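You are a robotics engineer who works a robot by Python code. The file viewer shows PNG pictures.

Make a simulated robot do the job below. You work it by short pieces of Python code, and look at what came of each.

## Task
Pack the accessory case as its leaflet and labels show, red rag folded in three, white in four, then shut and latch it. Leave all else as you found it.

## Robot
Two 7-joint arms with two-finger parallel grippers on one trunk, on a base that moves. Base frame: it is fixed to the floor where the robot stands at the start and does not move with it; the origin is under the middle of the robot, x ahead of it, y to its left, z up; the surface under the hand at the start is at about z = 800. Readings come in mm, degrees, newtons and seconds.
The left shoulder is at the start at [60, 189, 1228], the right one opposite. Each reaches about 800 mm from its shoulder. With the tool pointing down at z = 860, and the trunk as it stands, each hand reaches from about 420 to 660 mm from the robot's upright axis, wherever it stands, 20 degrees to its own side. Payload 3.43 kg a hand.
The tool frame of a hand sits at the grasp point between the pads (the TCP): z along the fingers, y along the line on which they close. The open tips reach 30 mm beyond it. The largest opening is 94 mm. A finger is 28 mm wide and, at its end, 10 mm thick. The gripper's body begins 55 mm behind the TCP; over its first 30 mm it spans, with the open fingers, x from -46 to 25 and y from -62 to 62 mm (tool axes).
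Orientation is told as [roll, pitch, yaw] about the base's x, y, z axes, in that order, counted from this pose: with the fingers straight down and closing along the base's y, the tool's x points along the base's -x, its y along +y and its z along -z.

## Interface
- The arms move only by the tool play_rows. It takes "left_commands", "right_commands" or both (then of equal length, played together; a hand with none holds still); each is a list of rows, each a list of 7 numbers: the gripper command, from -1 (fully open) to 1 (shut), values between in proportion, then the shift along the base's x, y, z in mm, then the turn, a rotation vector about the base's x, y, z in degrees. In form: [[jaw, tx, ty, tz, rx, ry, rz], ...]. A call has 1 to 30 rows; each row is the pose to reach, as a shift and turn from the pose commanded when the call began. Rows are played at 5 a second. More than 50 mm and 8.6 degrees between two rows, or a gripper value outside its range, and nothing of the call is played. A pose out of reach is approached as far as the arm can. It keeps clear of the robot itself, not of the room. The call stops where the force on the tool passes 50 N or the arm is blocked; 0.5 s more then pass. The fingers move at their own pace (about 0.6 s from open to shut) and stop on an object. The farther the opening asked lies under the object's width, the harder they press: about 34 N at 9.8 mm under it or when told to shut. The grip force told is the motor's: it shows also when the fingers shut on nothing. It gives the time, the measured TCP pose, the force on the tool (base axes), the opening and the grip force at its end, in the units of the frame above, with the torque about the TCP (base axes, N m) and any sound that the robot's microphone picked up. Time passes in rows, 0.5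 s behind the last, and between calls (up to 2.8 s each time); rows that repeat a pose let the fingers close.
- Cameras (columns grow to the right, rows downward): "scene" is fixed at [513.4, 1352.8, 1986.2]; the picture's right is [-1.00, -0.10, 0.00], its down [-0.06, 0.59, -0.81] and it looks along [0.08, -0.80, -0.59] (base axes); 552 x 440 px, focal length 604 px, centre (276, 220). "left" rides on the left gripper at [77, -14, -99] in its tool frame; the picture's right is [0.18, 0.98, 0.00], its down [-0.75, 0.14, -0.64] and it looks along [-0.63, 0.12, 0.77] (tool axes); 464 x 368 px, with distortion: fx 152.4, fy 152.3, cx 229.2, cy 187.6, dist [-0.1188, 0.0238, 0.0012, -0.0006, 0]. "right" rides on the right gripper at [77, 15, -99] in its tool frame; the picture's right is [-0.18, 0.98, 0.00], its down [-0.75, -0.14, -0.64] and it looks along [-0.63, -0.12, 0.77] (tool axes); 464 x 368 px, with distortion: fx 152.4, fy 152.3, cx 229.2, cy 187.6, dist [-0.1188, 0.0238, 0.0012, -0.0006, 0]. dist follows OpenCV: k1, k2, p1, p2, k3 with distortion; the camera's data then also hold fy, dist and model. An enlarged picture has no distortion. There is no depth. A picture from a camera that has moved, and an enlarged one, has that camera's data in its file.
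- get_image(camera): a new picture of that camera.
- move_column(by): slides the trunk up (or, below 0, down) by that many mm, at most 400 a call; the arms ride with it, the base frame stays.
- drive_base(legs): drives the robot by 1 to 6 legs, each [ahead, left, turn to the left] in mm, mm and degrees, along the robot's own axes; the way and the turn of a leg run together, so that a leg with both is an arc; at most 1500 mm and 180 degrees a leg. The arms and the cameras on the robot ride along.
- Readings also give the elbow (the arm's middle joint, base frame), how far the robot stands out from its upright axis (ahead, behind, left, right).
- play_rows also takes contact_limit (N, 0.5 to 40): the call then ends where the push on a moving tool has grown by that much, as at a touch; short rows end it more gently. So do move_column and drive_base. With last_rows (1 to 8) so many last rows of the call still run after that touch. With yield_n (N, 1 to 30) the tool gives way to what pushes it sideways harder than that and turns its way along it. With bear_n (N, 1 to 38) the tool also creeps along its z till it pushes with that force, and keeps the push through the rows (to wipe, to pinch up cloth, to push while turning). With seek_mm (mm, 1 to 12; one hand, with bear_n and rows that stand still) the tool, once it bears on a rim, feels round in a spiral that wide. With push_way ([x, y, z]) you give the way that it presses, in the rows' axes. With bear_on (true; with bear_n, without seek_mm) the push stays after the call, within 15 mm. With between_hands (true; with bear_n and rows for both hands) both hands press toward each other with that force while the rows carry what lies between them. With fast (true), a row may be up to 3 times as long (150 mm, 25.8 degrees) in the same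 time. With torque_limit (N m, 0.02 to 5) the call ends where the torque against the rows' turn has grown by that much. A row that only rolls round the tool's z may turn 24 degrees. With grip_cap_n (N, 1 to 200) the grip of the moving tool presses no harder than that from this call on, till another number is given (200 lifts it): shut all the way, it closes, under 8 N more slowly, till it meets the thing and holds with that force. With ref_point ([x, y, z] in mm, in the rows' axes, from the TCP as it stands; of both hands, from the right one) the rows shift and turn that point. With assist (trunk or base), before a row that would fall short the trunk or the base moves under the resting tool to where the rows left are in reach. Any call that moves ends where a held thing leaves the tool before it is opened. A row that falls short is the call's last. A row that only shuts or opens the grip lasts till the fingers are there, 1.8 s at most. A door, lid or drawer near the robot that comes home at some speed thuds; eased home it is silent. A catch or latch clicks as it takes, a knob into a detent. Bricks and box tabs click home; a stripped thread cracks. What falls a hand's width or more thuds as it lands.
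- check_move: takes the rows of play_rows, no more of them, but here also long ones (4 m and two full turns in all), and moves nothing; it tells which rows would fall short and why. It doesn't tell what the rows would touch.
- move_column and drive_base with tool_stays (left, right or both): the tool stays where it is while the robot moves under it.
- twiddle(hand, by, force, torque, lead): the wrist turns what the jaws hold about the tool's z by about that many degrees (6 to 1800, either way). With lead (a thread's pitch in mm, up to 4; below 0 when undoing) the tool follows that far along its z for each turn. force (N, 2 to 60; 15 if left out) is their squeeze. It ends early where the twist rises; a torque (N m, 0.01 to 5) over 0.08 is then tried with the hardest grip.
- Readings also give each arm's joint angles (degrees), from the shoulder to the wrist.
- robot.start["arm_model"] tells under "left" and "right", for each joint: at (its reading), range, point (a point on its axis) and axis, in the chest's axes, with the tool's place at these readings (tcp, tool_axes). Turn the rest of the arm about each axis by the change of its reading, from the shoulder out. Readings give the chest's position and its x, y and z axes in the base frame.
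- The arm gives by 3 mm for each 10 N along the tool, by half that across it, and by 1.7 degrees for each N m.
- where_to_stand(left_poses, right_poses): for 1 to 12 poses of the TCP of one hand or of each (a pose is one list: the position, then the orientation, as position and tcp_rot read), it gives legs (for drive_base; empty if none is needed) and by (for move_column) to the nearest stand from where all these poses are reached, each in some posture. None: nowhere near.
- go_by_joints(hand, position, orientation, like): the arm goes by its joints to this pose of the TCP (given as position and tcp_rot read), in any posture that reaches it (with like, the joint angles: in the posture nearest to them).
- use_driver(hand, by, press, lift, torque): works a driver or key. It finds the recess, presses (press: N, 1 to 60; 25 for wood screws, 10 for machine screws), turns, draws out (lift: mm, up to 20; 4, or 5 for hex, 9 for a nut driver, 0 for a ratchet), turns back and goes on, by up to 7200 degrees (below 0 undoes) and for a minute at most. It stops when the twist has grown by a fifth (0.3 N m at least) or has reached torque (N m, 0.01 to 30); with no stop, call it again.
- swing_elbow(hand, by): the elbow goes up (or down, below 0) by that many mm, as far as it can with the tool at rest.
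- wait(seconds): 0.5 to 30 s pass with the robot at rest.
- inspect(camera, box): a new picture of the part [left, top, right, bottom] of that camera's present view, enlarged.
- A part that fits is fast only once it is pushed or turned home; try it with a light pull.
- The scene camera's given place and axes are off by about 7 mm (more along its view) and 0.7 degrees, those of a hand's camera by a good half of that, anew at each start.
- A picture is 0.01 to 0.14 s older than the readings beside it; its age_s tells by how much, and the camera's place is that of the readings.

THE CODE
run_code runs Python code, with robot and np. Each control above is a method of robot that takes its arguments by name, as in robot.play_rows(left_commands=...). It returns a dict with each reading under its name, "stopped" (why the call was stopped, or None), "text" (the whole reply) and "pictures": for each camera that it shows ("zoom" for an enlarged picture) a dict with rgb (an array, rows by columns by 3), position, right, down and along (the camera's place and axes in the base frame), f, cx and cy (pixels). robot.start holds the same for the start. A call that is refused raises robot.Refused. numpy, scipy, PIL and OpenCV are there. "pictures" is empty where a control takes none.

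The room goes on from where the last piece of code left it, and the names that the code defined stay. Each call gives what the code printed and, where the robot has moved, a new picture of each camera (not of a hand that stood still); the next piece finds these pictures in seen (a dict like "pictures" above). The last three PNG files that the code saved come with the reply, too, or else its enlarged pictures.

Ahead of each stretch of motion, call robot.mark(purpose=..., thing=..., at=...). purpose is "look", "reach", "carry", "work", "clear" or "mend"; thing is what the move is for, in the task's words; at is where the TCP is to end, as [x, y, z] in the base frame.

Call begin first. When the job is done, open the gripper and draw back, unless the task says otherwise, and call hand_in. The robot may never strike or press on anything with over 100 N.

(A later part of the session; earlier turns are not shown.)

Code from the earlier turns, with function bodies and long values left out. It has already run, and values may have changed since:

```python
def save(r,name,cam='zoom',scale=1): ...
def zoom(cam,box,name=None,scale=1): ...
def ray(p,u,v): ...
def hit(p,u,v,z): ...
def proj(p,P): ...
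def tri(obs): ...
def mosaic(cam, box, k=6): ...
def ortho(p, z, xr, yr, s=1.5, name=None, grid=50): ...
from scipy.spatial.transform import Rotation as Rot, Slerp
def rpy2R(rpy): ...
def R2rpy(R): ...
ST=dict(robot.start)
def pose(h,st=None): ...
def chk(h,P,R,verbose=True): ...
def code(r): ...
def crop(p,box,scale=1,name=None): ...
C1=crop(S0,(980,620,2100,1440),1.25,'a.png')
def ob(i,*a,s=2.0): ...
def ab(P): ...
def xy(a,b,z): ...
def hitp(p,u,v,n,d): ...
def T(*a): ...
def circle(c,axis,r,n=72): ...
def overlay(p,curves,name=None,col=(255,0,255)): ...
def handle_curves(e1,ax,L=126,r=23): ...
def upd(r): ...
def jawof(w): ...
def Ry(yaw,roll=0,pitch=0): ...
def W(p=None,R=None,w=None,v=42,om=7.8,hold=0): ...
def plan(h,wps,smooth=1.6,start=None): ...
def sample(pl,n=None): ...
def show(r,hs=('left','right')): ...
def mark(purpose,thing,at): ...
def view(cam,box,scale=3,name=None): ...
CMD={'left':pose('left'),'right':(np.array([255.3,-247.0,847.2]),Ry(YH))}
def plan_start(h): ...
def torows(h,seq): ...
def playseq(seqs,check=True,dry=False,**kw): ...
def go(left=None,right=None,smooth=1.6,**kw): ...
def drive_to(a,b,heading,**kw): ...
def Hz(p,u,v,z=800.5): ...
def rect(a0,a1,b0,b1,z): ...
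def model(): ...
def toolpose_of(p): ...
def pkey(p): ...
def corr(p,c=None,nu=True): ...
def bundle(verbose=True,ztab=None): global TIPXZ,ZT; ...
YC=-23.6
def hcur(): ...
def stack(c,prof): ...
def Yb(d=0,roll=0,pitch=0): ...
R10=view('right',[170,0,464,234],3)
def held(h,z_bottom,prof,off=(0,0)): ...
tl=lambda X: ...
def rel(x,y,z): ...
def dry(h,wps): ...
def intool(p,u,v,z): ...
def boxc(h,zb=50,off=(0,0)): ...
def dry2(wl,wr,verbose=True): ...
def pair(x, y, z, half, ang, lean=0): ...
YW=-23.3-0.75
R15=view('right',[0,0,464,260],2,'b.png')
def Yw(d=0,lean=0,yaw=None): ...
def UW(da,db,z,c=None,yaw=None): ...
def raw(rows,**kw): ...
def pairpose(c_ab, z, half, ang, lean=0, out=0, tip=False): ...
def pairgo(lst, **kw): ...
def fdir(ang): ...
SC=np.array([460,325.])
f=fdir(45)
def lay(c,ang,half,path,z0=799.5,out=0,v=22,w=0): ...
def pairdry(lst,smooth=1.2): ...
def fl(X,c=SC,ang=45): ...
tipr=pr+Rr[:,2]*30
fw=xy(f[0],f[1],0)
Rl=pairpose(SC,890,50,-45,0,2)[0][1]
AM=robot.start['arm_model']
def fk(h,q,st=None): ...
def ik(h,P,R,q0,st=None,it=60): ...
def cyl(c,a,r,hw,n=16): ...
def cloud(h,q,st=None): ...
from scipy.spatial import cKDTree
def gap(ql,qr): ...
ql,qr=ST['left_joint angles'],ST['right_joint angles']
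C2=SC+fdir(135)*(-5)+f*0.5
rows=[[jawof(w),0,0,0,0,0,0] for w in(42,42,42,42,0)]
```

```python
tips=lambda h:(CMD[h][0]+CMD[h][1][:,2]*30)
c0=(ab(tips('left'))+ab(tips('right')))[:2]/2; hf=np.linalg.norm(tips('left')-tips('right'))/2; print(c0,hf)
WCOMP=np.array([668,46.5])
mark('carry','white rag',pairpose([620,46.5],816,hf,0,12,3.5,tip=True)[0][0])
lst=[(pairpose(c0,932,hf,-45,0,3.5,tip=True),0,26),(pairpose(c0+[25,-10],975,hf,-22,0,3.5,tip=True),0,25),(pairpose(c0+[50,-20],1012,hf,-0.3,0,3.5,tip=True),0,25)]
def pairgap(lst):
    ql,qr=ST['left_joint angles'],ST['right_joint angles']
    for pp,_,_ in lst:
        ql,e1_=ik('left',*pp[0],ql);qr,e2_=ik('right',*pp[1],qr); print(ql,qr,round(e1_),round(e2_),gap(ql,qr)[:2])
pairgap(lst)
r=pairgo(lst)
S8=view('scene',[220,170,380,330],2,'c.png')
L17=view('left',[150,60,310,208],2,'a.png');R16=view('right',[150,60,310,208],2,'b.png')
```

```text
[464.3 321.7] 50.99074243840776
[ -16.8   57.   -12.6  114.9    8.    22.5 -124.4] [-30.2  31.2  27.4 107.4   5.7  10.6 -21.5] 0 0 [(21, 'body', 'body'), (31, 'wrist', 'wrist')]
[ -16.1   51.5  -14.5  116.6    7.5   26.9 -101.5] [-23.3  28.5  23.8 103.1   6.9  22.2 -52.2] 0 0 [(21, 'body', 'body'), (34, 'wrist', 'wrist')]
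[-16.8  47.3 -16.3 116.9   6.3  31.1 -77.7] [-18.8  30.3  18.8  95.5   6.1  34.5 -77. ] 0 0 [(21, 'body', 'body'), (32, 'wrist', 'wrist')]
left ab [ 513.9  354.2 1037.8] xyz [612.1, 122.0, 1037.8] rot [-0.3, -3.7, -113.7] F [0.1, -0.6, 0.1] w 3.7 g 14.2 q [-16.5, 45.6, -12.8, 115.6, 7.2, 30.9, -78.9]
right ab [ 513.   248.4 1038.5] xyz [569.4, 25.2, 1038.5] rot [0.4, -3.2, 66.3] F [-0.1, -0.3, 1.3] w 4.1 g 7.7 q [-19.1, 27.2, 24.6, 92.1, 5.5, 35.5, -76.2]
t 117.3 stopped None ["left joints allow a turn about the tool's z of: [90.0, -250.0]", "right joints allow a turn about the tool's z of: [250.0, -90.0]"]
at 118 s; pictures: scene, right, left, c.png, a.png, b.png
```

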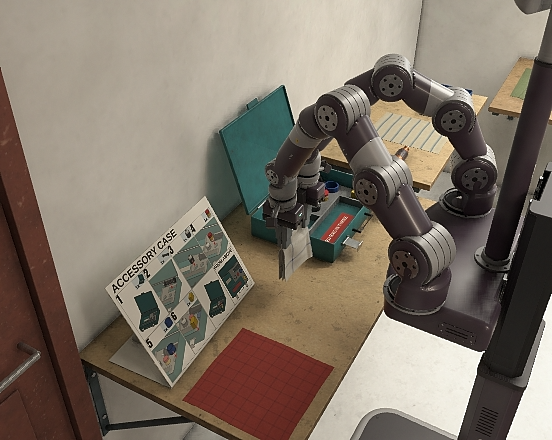

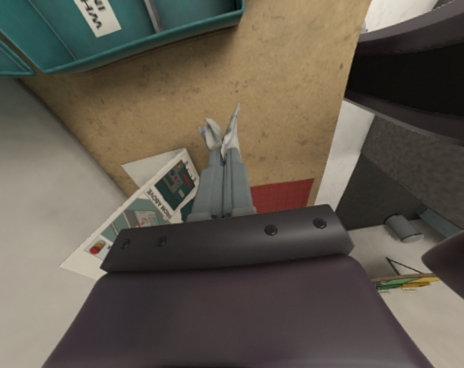

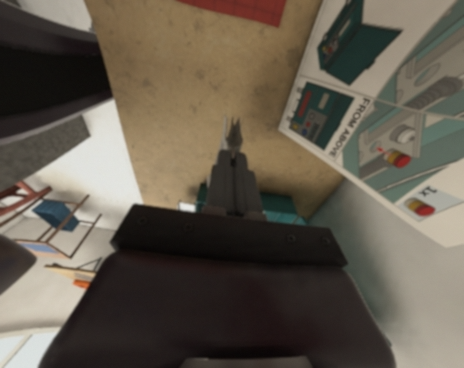

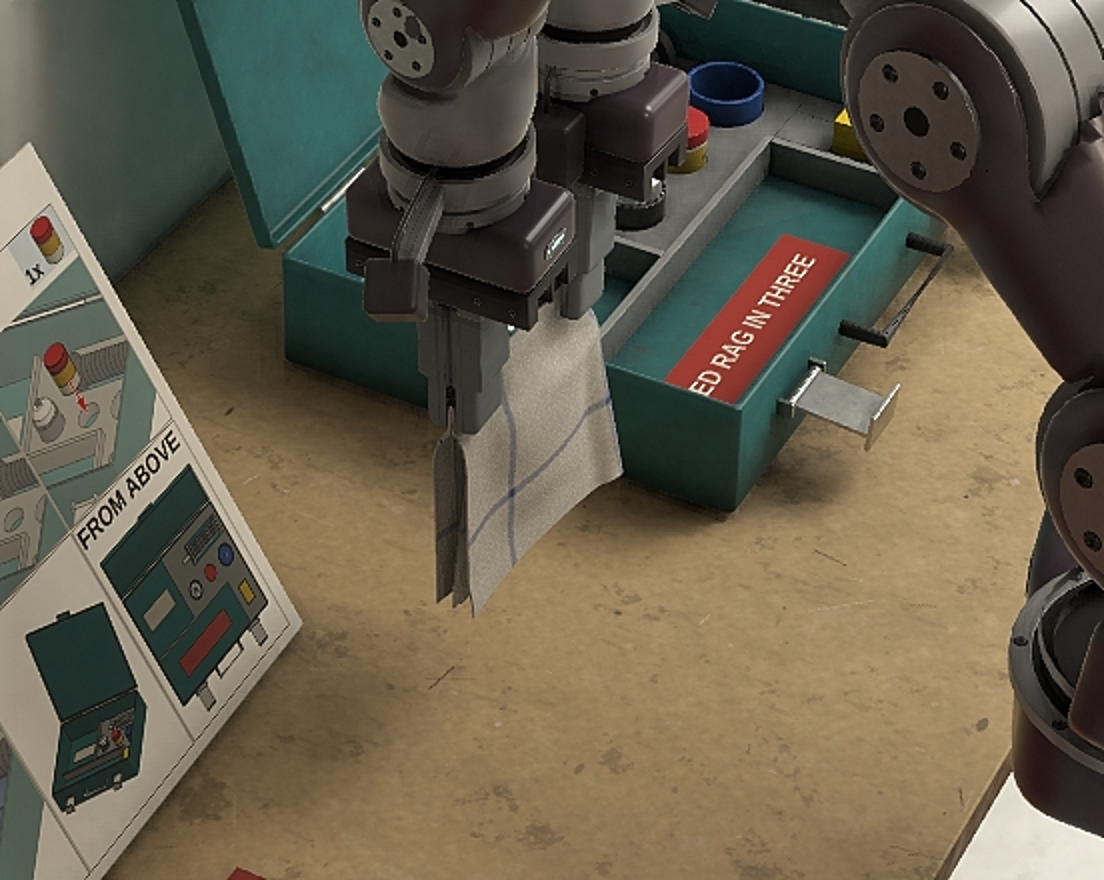

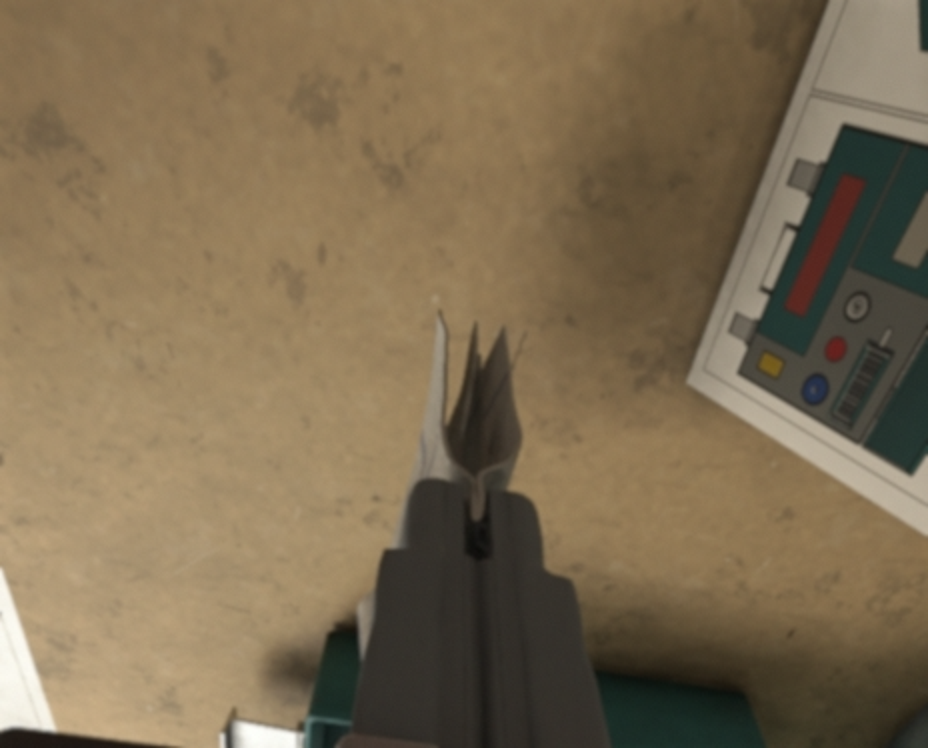

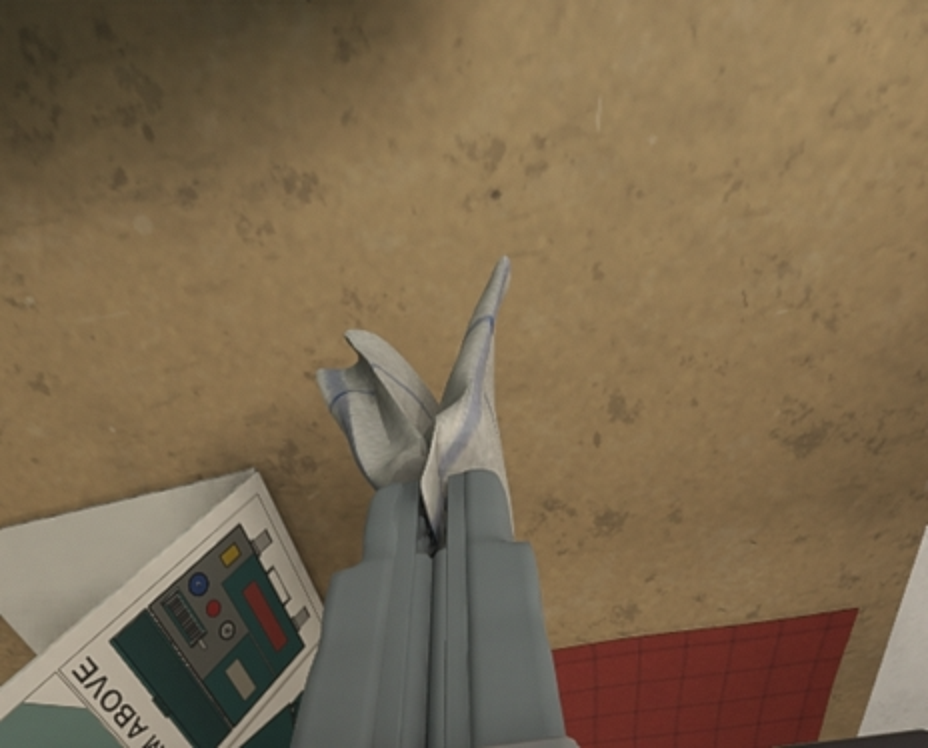

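```python
print('near right',T((R16,505,258),(S8,623,473))[1:])
print('near left',T((L17,439,311),(S8,474,616))[1:],'far left',T((L17,504,327),(S8,440,602))[1:])
for u,v in[(505,258),(347,332),(318,372)]: print(ab(Hz(R16,u,v,893)))
print(ab(tips('left')),ab(tips('right')))
print('case inner left',T((R15,362,268),(C1,678,676))[1:], T((R10,1346,438),(R15,218,287),(C1,465,606))[1:])
```

```text
near right (array([487.6, 230.1, 893.6]), [1.1, 1.1])
near left (array([503.4, 362.3, 891.3]), [0.4, 0.4]) far left (array([524.6, 360.3, 889.6]), [1.5, 1.5])
[488.6 230.6 893. ]
[542.4 241.8 893. ]
[555.8 252.2 893. ]
[ 514.6  352.7 1012. ] [ 514.1  250.7 1012. ]
case inner left (array([466.2, 130.6, 878.5]), [0.2, 0.2]) (array([572.6, 113.5, 851.8]), [9.3, 12.6, 9.2])
at 118 s; pictures: none, as the robot has not moved
```

```python
mark('carry','white rag',pairpose([616,50],818,hf,-.3,12,3.5,tip=True)[0][0])
r=drive_to(165,50,YC)
PW=lambda a,z,ln,b=50:pairpose([a,b],z,hf,-.3,ln,3.5,tip=True)
lst=[(PW(675,1010,6),0,25),(PW(688,966,14),0,20),(PW(738,934,18),0,16)]
pairgap(lst)
r=pairgo(lst)
S8=view('scene',[230,150,350,246],2,'c.png')
L17=view('left',[100,40,360,248],2,'a.png');R16=view('right',[100,40,360,248],2,'b.png')
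```

```text
from [ 72.5 301.2   0. ] -24.4
leg [95.60290854385585, -250.08022592323653, 0.7999999999999972] base now [155.4  48.1   0. ] -23.9
left ab [ 605.2  103.  1037.6] xyz [596.6, -144.8, 1037.6] rot [-0.4, -3.8, -113.1] F [-0.3, -0.5, -0.6] w 3.7 g 13.8 q [-16.5, 45.6, -12.8, 115.6, 7.2, 30.9, -79.0]
right ab [ 604.9   -2.2 1036.9] xyz [554.7, -241.3, 1036.9] rot [0.4, -3.4, 66.8] F [0.7, 0.8, -0.3] w 4.1 g 7.7 q [-19.1, 27.2, 24.7, 92.1, 5.5, 35.4, -76.0]
t 120.1 stopped None []
[-15.1  52.1 -15.  104.4   3.3  31.7 -77.6] [-17.   34.8  21.4  81.7   2.8  35.4 -75.6] 0 0 [(21, 'body', 'body'), (31, 'wrist', 'wrist')]
[-15.8  55.1 -12.  107.8  -1.9  14.6 -72.7] [-17.8  36.6  26.3  83.4  -2.5  19.2 -70.6] 0 0 [(21, 'body', 'body'), (27, 'wrist', 'wrist')]
[-14.5  64.3 -12.6  97.2  -5.2  12.9 -71. ] [-16.5  47.   24.3  73.   -5.4  17.4 -69.4] 0 0 [(21, 'body', 'body'), (26, 'wrist', 'wrist')]
left ab [730.5 102.5 962.6] xyz [711.5, -194.8, 962.6] rot [18.0, -3.3, -114.4] F [-0.1, -0.1, 0.2] w 3.7 g 12.9 q [-14.5, 62.9, -10.5, 96.4, -5.3, 12.8, -70.7]
right ab [727.7  -1.9 962.1] xyz [667.6, -289.6, 962.1] rot [-17.8, -3.1, 67.3] F [0.5, 0.3, -0.1] w 4.1 g 8.2 q [-16.7, 46.5, 24.5, 73.3, -6.1, 17.7, -68.4]
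t 122.8 stopped None ["left joints allow a turn about the tool's z of: [100.0, -240.0]", "right joints allow a turn about the tool's z of: [240.0, -100.0]"]
at 123 s; pictures: scene, right, left, c.png, a.png, b.png
```

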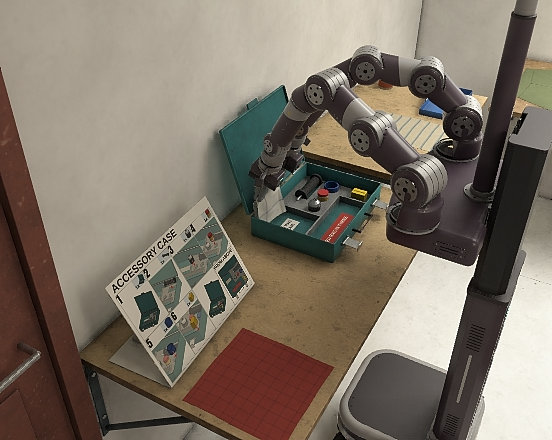

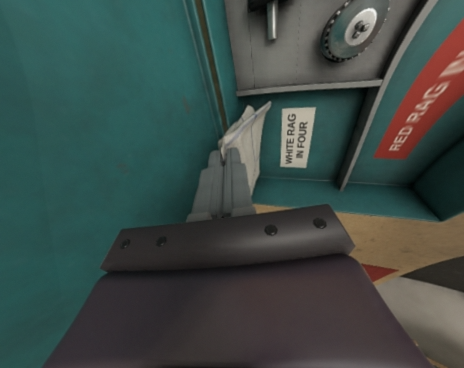

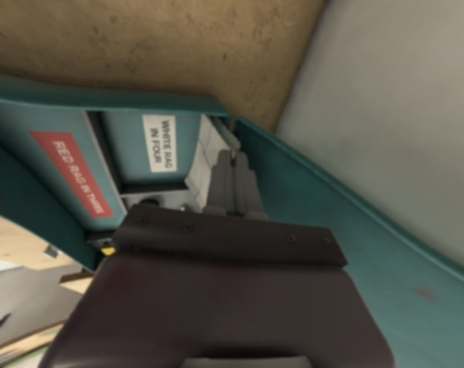

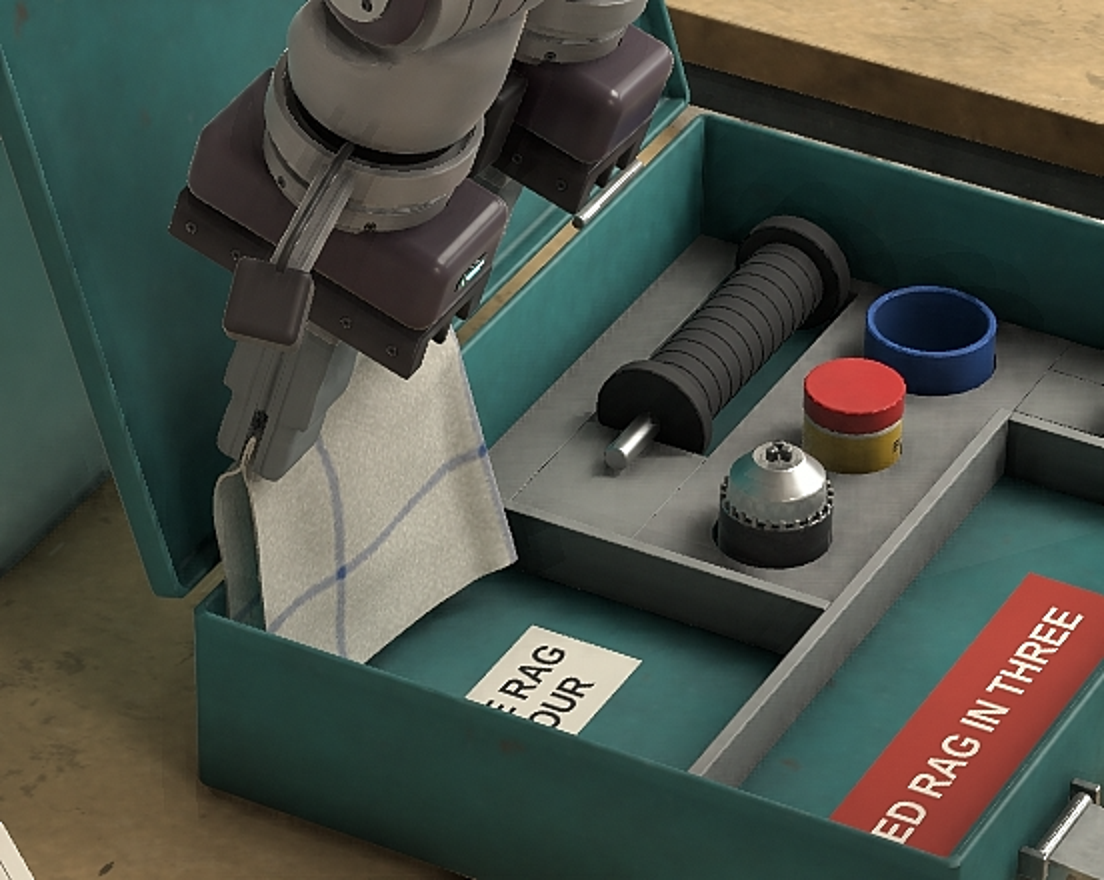

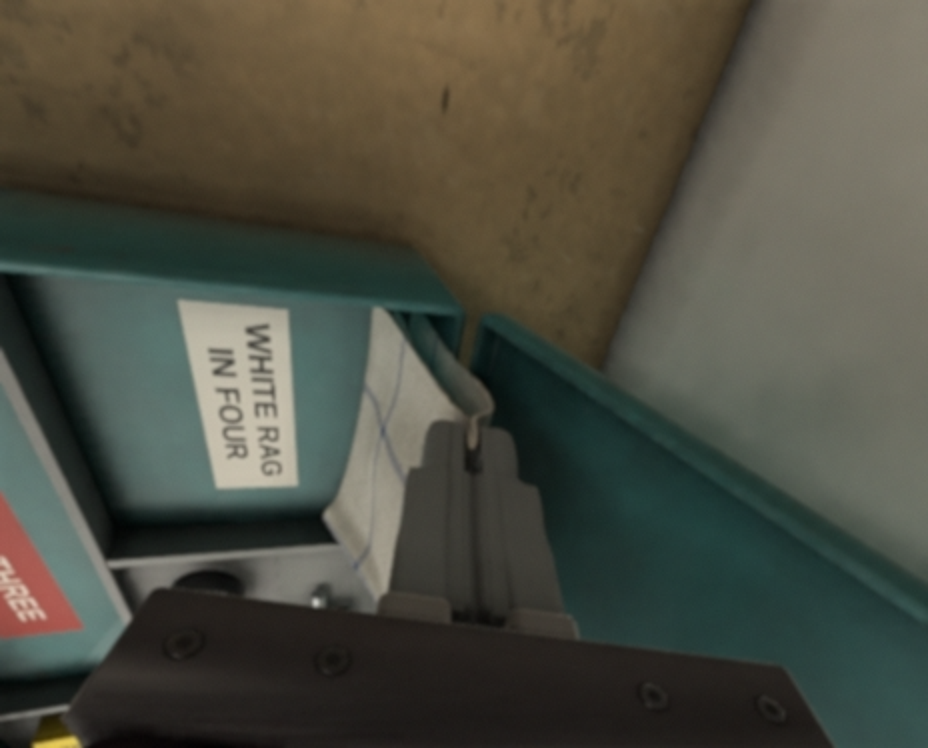

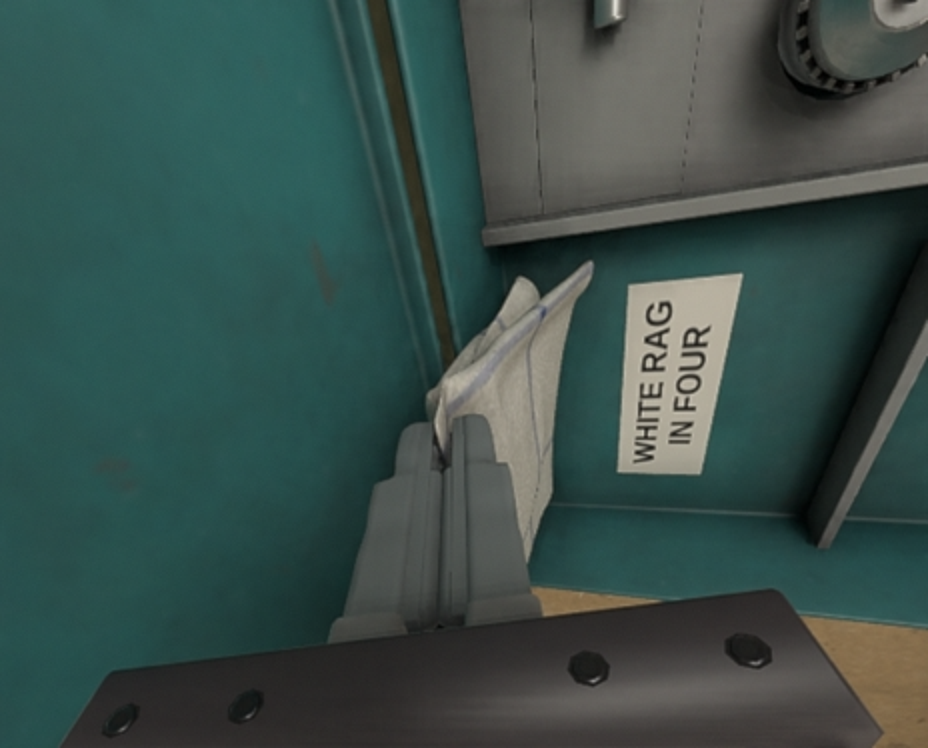

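```python
print(T((R16,591,262),(S8,517,562),(L17,322,514))[1:])
lst=[(PW(745,925,18),0,10),(PW(738,919,18),0,12),(PW(712,910,17),0,20),(PW(684,892,16),0,22),(PW(654,864,14),0,22),(PW(630,838,12),0,22),(PW(616,820,12),0,18)]
pairgap(lst[-2:])
r=pairgo(lst,smooth=1.2)
S8=view('scene',[240,175,340,255],2,'c.png')
L17=view('left',[100,40,360,248],2,'a.png');R16=view('right',[100,40,360,248],2,'b.png')
```

```text
(array([705.2, -19.4, 819.8]), [1.3, 0.1, 1.4])
[-18.1  63.9   3.  104.4   7.2  -3.9 -79.4] [-19.9  46.1  39.   79.2 -12.3   3.2 -58.4] 0 0 [(21, 'body', 'body'), (33, 'wrist', 'wrist')]
[-18.8  65.4   5.  104.4   5.   -7.5 -76.4] [-20.6  43.2  50.1  71.7 -18.6   2.6 -51.4] 0 0 [(21, 'body', 'body'), (34, 'wrist', 'wrist')]
left ab [610.1 104.6 850.6] xyz [601.7, -145.2, 850.6] rot [12.4, -3.5, -114.6] F [0.0, -1.6, 0.0] w 3.7 g 13.6 q [-18.6, 41.3, 53.0, 71.2, -22.3, 1.8, -49.7]
right ab [608.3  -1.7 850.7] xyz [558.0, -242.2, 850.7] rot [-12.1, -3.2, 67.0] F [0.4, 1.3, 1.1] w 4.1 g 7.2 q [-21.0, 42.3, 51.6, 70.7, -22.6, 3.2, -47.0]
t 126.1 stopped None ["left joints allow a turn about the tool's z of: [260.0, -240.0]", "right joints allow a turn about the tool's z of: [240.0, -260.0]"]
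at 126 s; pictures: scene, right, left, c.png, a.png, b.png
```

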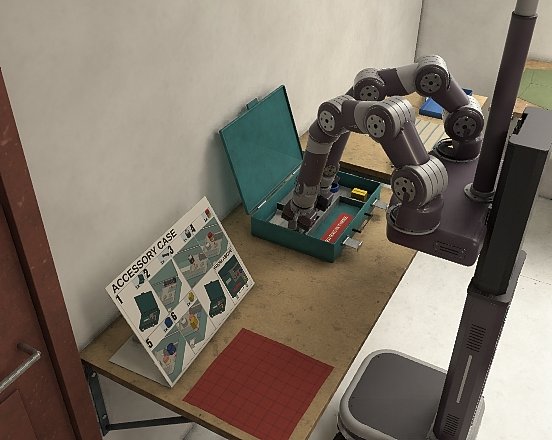

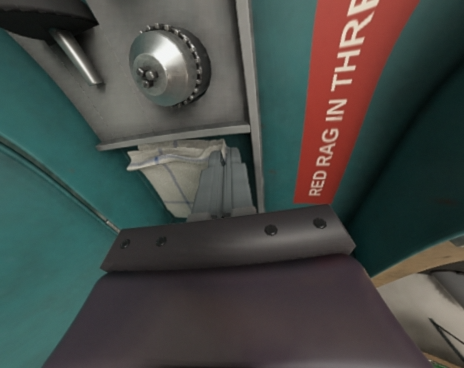

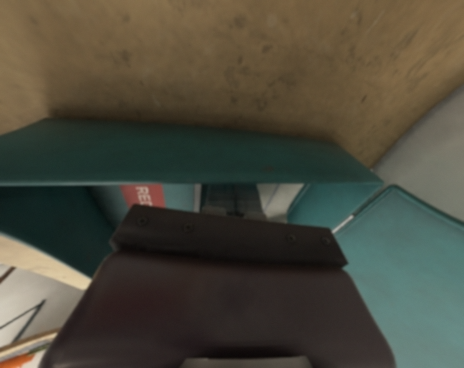

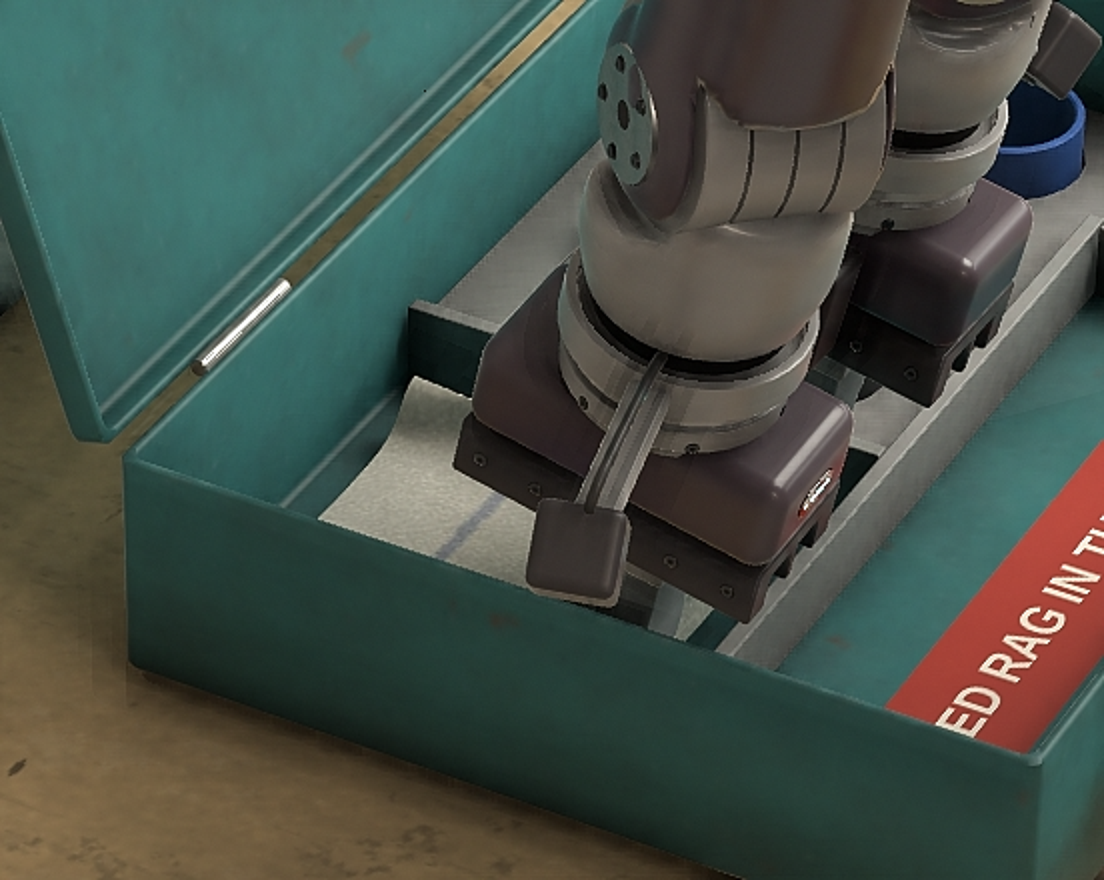

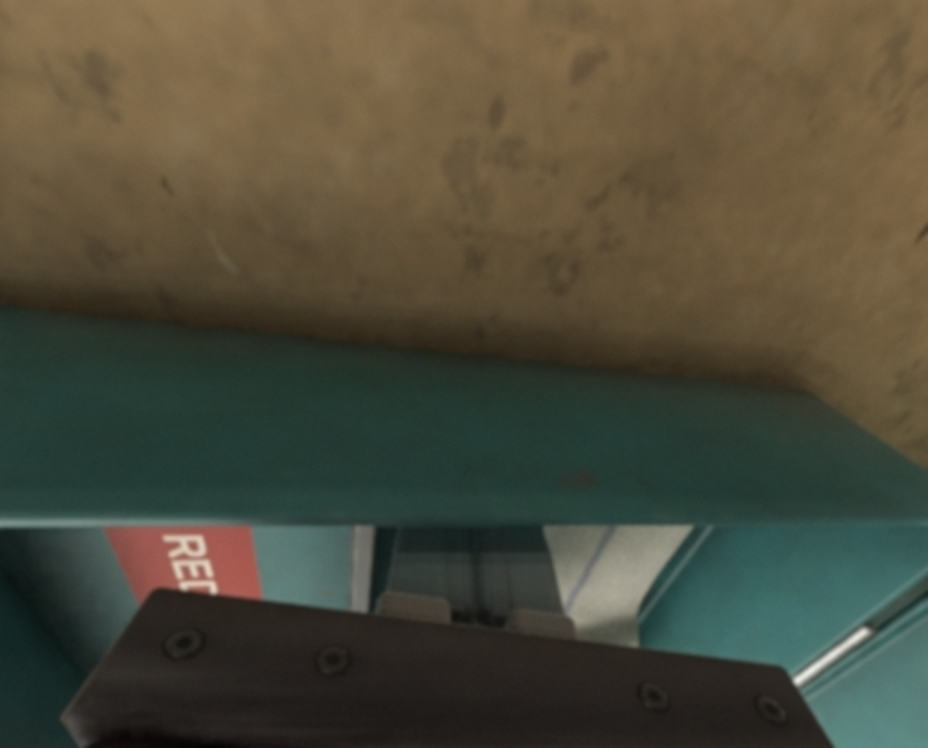

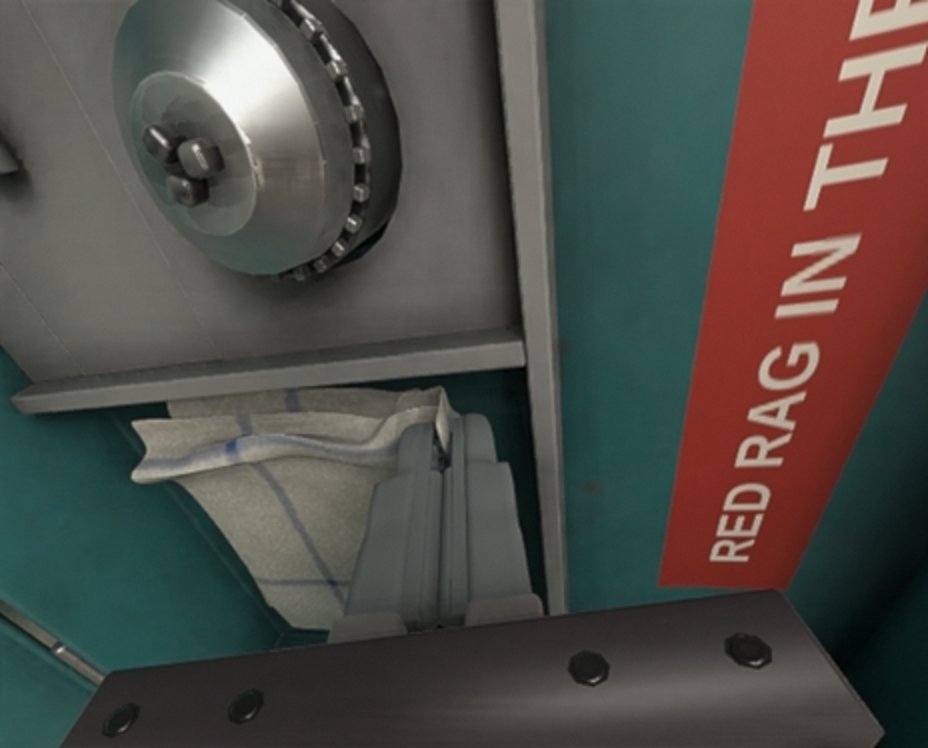

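```python
mark('clear','white rag',pairpose([530,48],930,100,-.3,0,0,tip=True)[0][0])
r=pairgo([(PW(617,820,12),20,10)],smooth=0.3)
lst=[(PW(612,845,12),22,15),(PW(598,895,8),26,30),(pairpose([545,48],925,100,-.3,0,0,tip=True),40,35)]
pairgap(lst)
r=pairgo(lst)
S10=view('scene',[240,175,340,255],2,'c.png')
L18=view('left',[200,60,464,270],2,'a.png');R17=view('right',[20,60,280,268],2,'b.png')
```

```text
left ab [609.3 104.1 849.9] xyz [600.8, -145.4, 849.9] rot [11.8, -3.6, -114.5] F [0.6, 0.1, -0.8] w 19.8 g 0.0 q [-18.2, 44.5, 46.5, 75.9, -20.9, 0.6, -51.3]
right ab [609.1  -2.7 850.3] xyz [558.4, -243.4, 850.3] rot [-11.9, -3.2, 66.9] F [0.3, 0.3, -0.5] w 19.5 g 0.1 q [-20.9, 43.0, 50.2, 71.5, -22.1, 3.1, -47.6]
t 126.6 stopped None ["left joints allow a turn about the tool's z of: [260.0, -240.0]", "right joints allow a turn about the tool's z of: [240.0, -260.0]"]
[-18.9  39.4  47.2  79.1 -20.5   1.9 -50.9] [-20.8  40.4  46.1  78.7 -20.1   2.5 -49.8] 0 0 [(18, 'wrist', 'wrist'), (21, 'body', 'body')]
[-18.8  49.9   9.  109.5  12.    3.  -83.2] [-20.6  46.4  16.2 104.    6.7   4.6 -76.4] 0 0 [(21, 'body', 'body'), (35, 'wrist', 'wrist')]
[-14.7  44.5   4.9 120.7  -0.6   9.8 -74.6] [-16.   38.8  15.8 113.7   0.3  11.5 -74.5] 0 0 [(99, 'wrist', 'wrist'), (108, 'body', 'body')]
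left ab [545.  149.8 957.2] xyz [559.8, -78.0, 957.2] rot [0.2, -0.1, -113.5] F [-0.7, -0.7, 0.3] w 39.7 g 0.0 q [-14.5, 45.6, 1.9, 123.2, -0.1, 9.1, -75.2]
right ab [542.1 -51.9 956.3] xyz [477.4, -262.1, 956.3] rot [-0.2, 0.1, 66.6] F [-0.1, -0.5, 0.4] w 39.9 g 0.0 q [-16.4, 32.4, 26.3, 107.8, -0.1, 13.3, -73.8]
t 130.1 stopped None ["left joints allow a turn about the tool's z of: [100.0, -250.0]", "right joints allow a turn about the tool's z of: [240.0, -100.0]"]
at 130 s; pictures: scene, right, left, c.png, a.png, b.png
```

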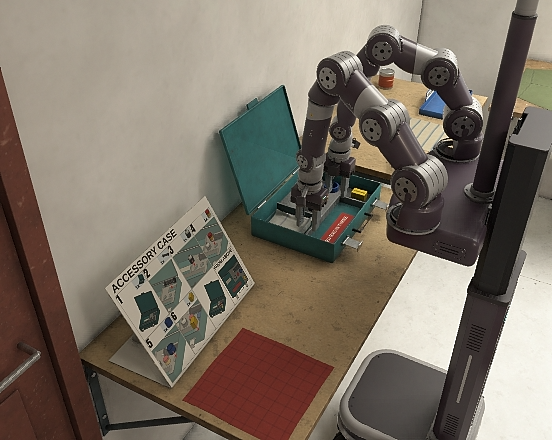

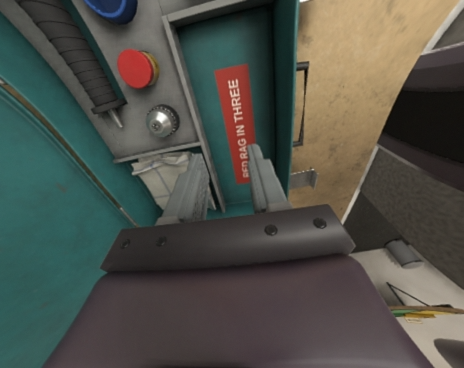

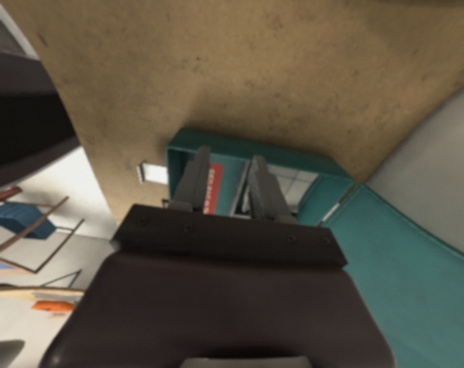

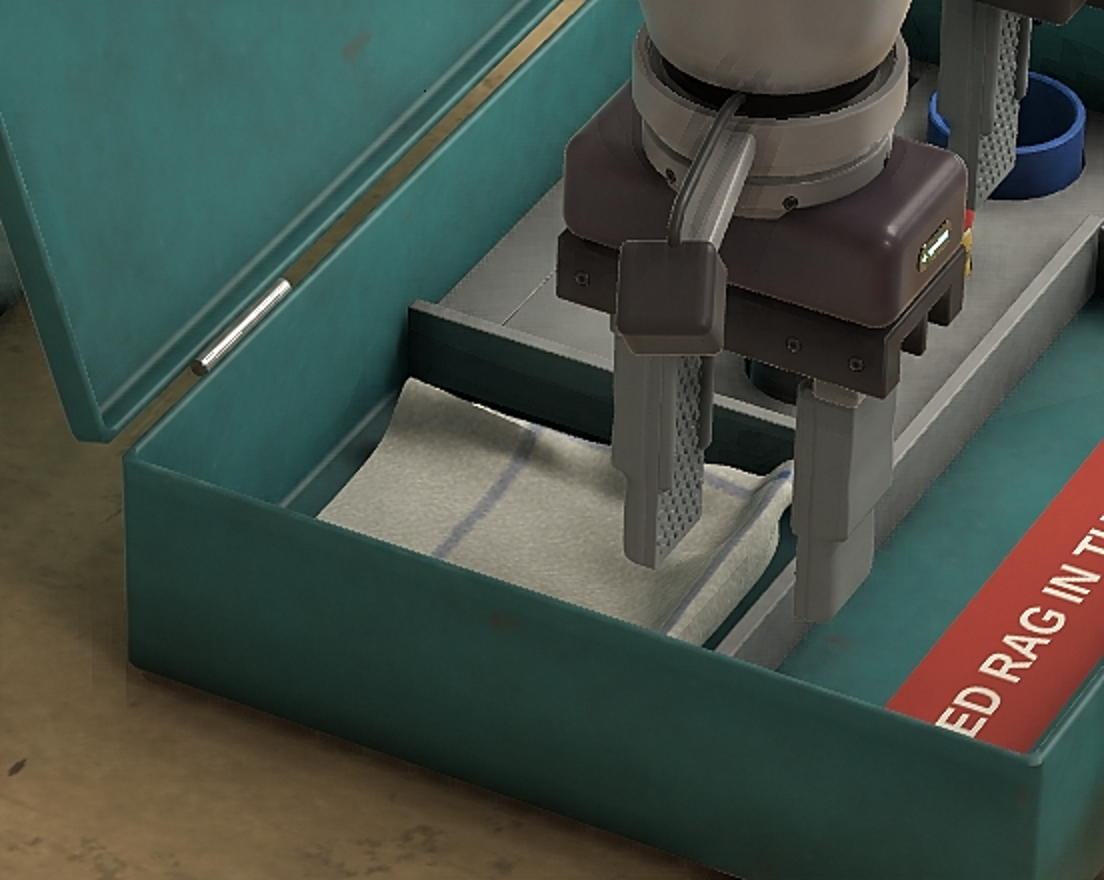

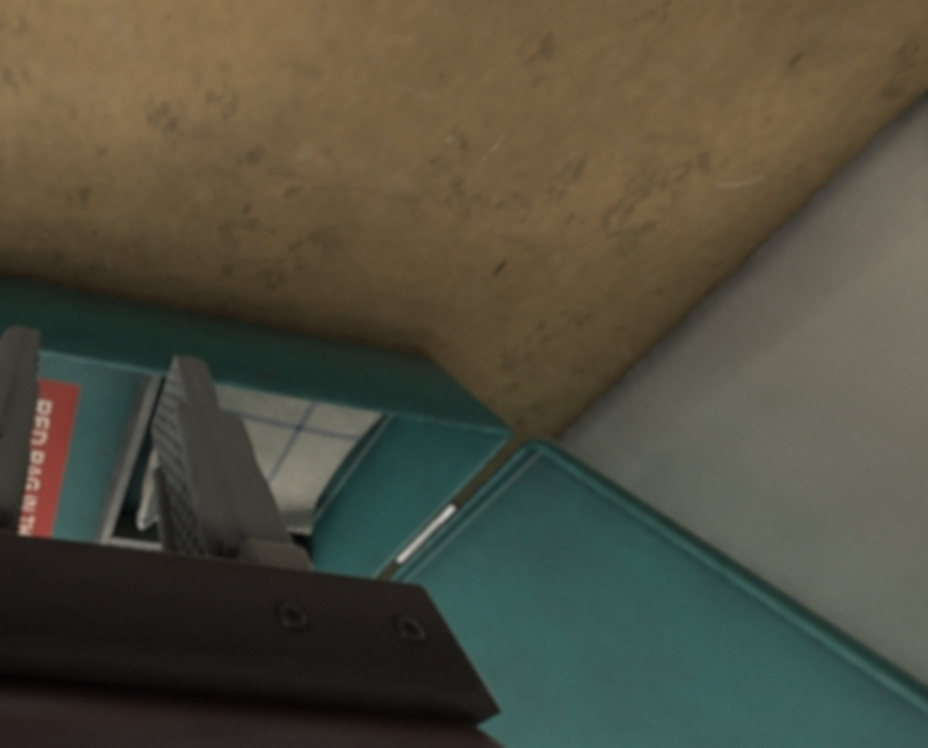

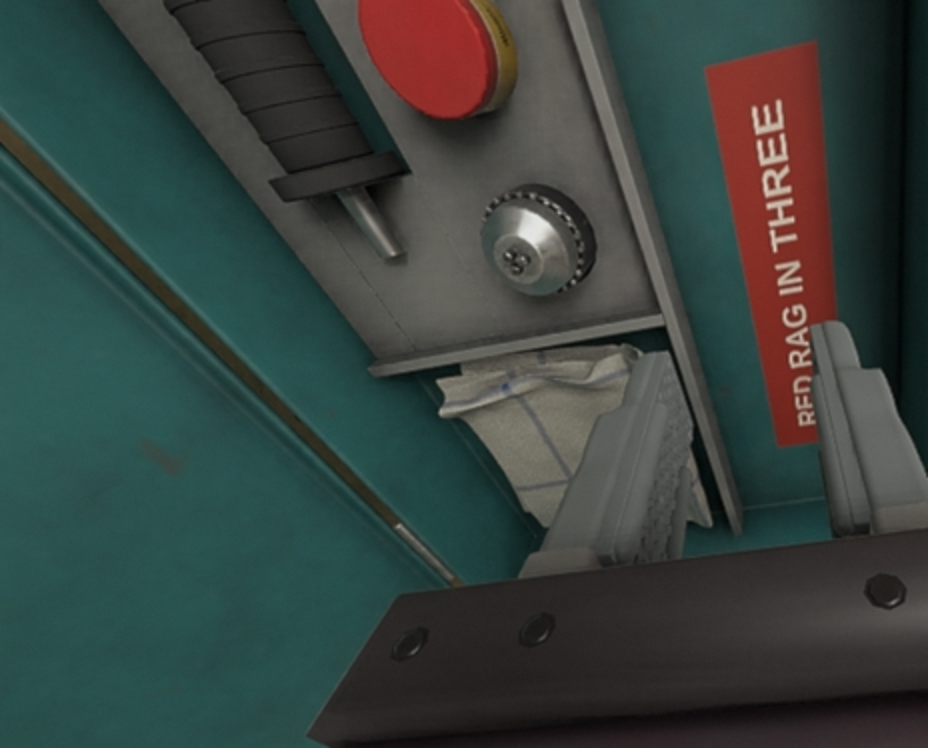

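```python
print('white lip',T((S10,411,378),(R17,440,415))[1:],T((S10,785,468),(L18,147,521))[1:])
mark('reach','red rag',xy(385,726,830))
r=drive_to(40,630,YW)
L19=view('left',[80,40,380,280],2,'a.png');R18=view('right',[80,40,380,280],2,'b.png')
S11=view('scene',[230,160,400,296],2,'c.png')
```

```text
white lip (array([731.1,  -3.2, 829.3]), [0.4, 0.4]) (array([609.2, -11.3, 832.6]), [0.7, 0.7])
from [155.4  48.2   0. ] -23.9
leg [-122.25402118057075, 580.3982203034212, -0.15000000000000213] base now [ 44.2 638.    0. ] -24.1
left ab [427.8 738.3 956.8] xyz [684.9, 508.9, 956.8] rot [0.2, -0.1, -113.8] F [0.6, 1.0, 0.7] w 39.7 g 0.1 q [-14.5, 45.5, 1.9, 123.2, -0.1, 9.1, -75.2]
right ab [425.1 540.  957.6] xyz [604.0, 327.8, 957.6] rot [0.0, 0.3, 66.3] F [-0.6, 0.9, -0.1] w 39.9 g 0.1 q [-16.5, 32.4, 26.3, 107.8, -0.7, 13.4, -73.1]
t 133.9 stopped None []
at 134 s; pictures: scene, right, left, a.png, b.png, c.png
```

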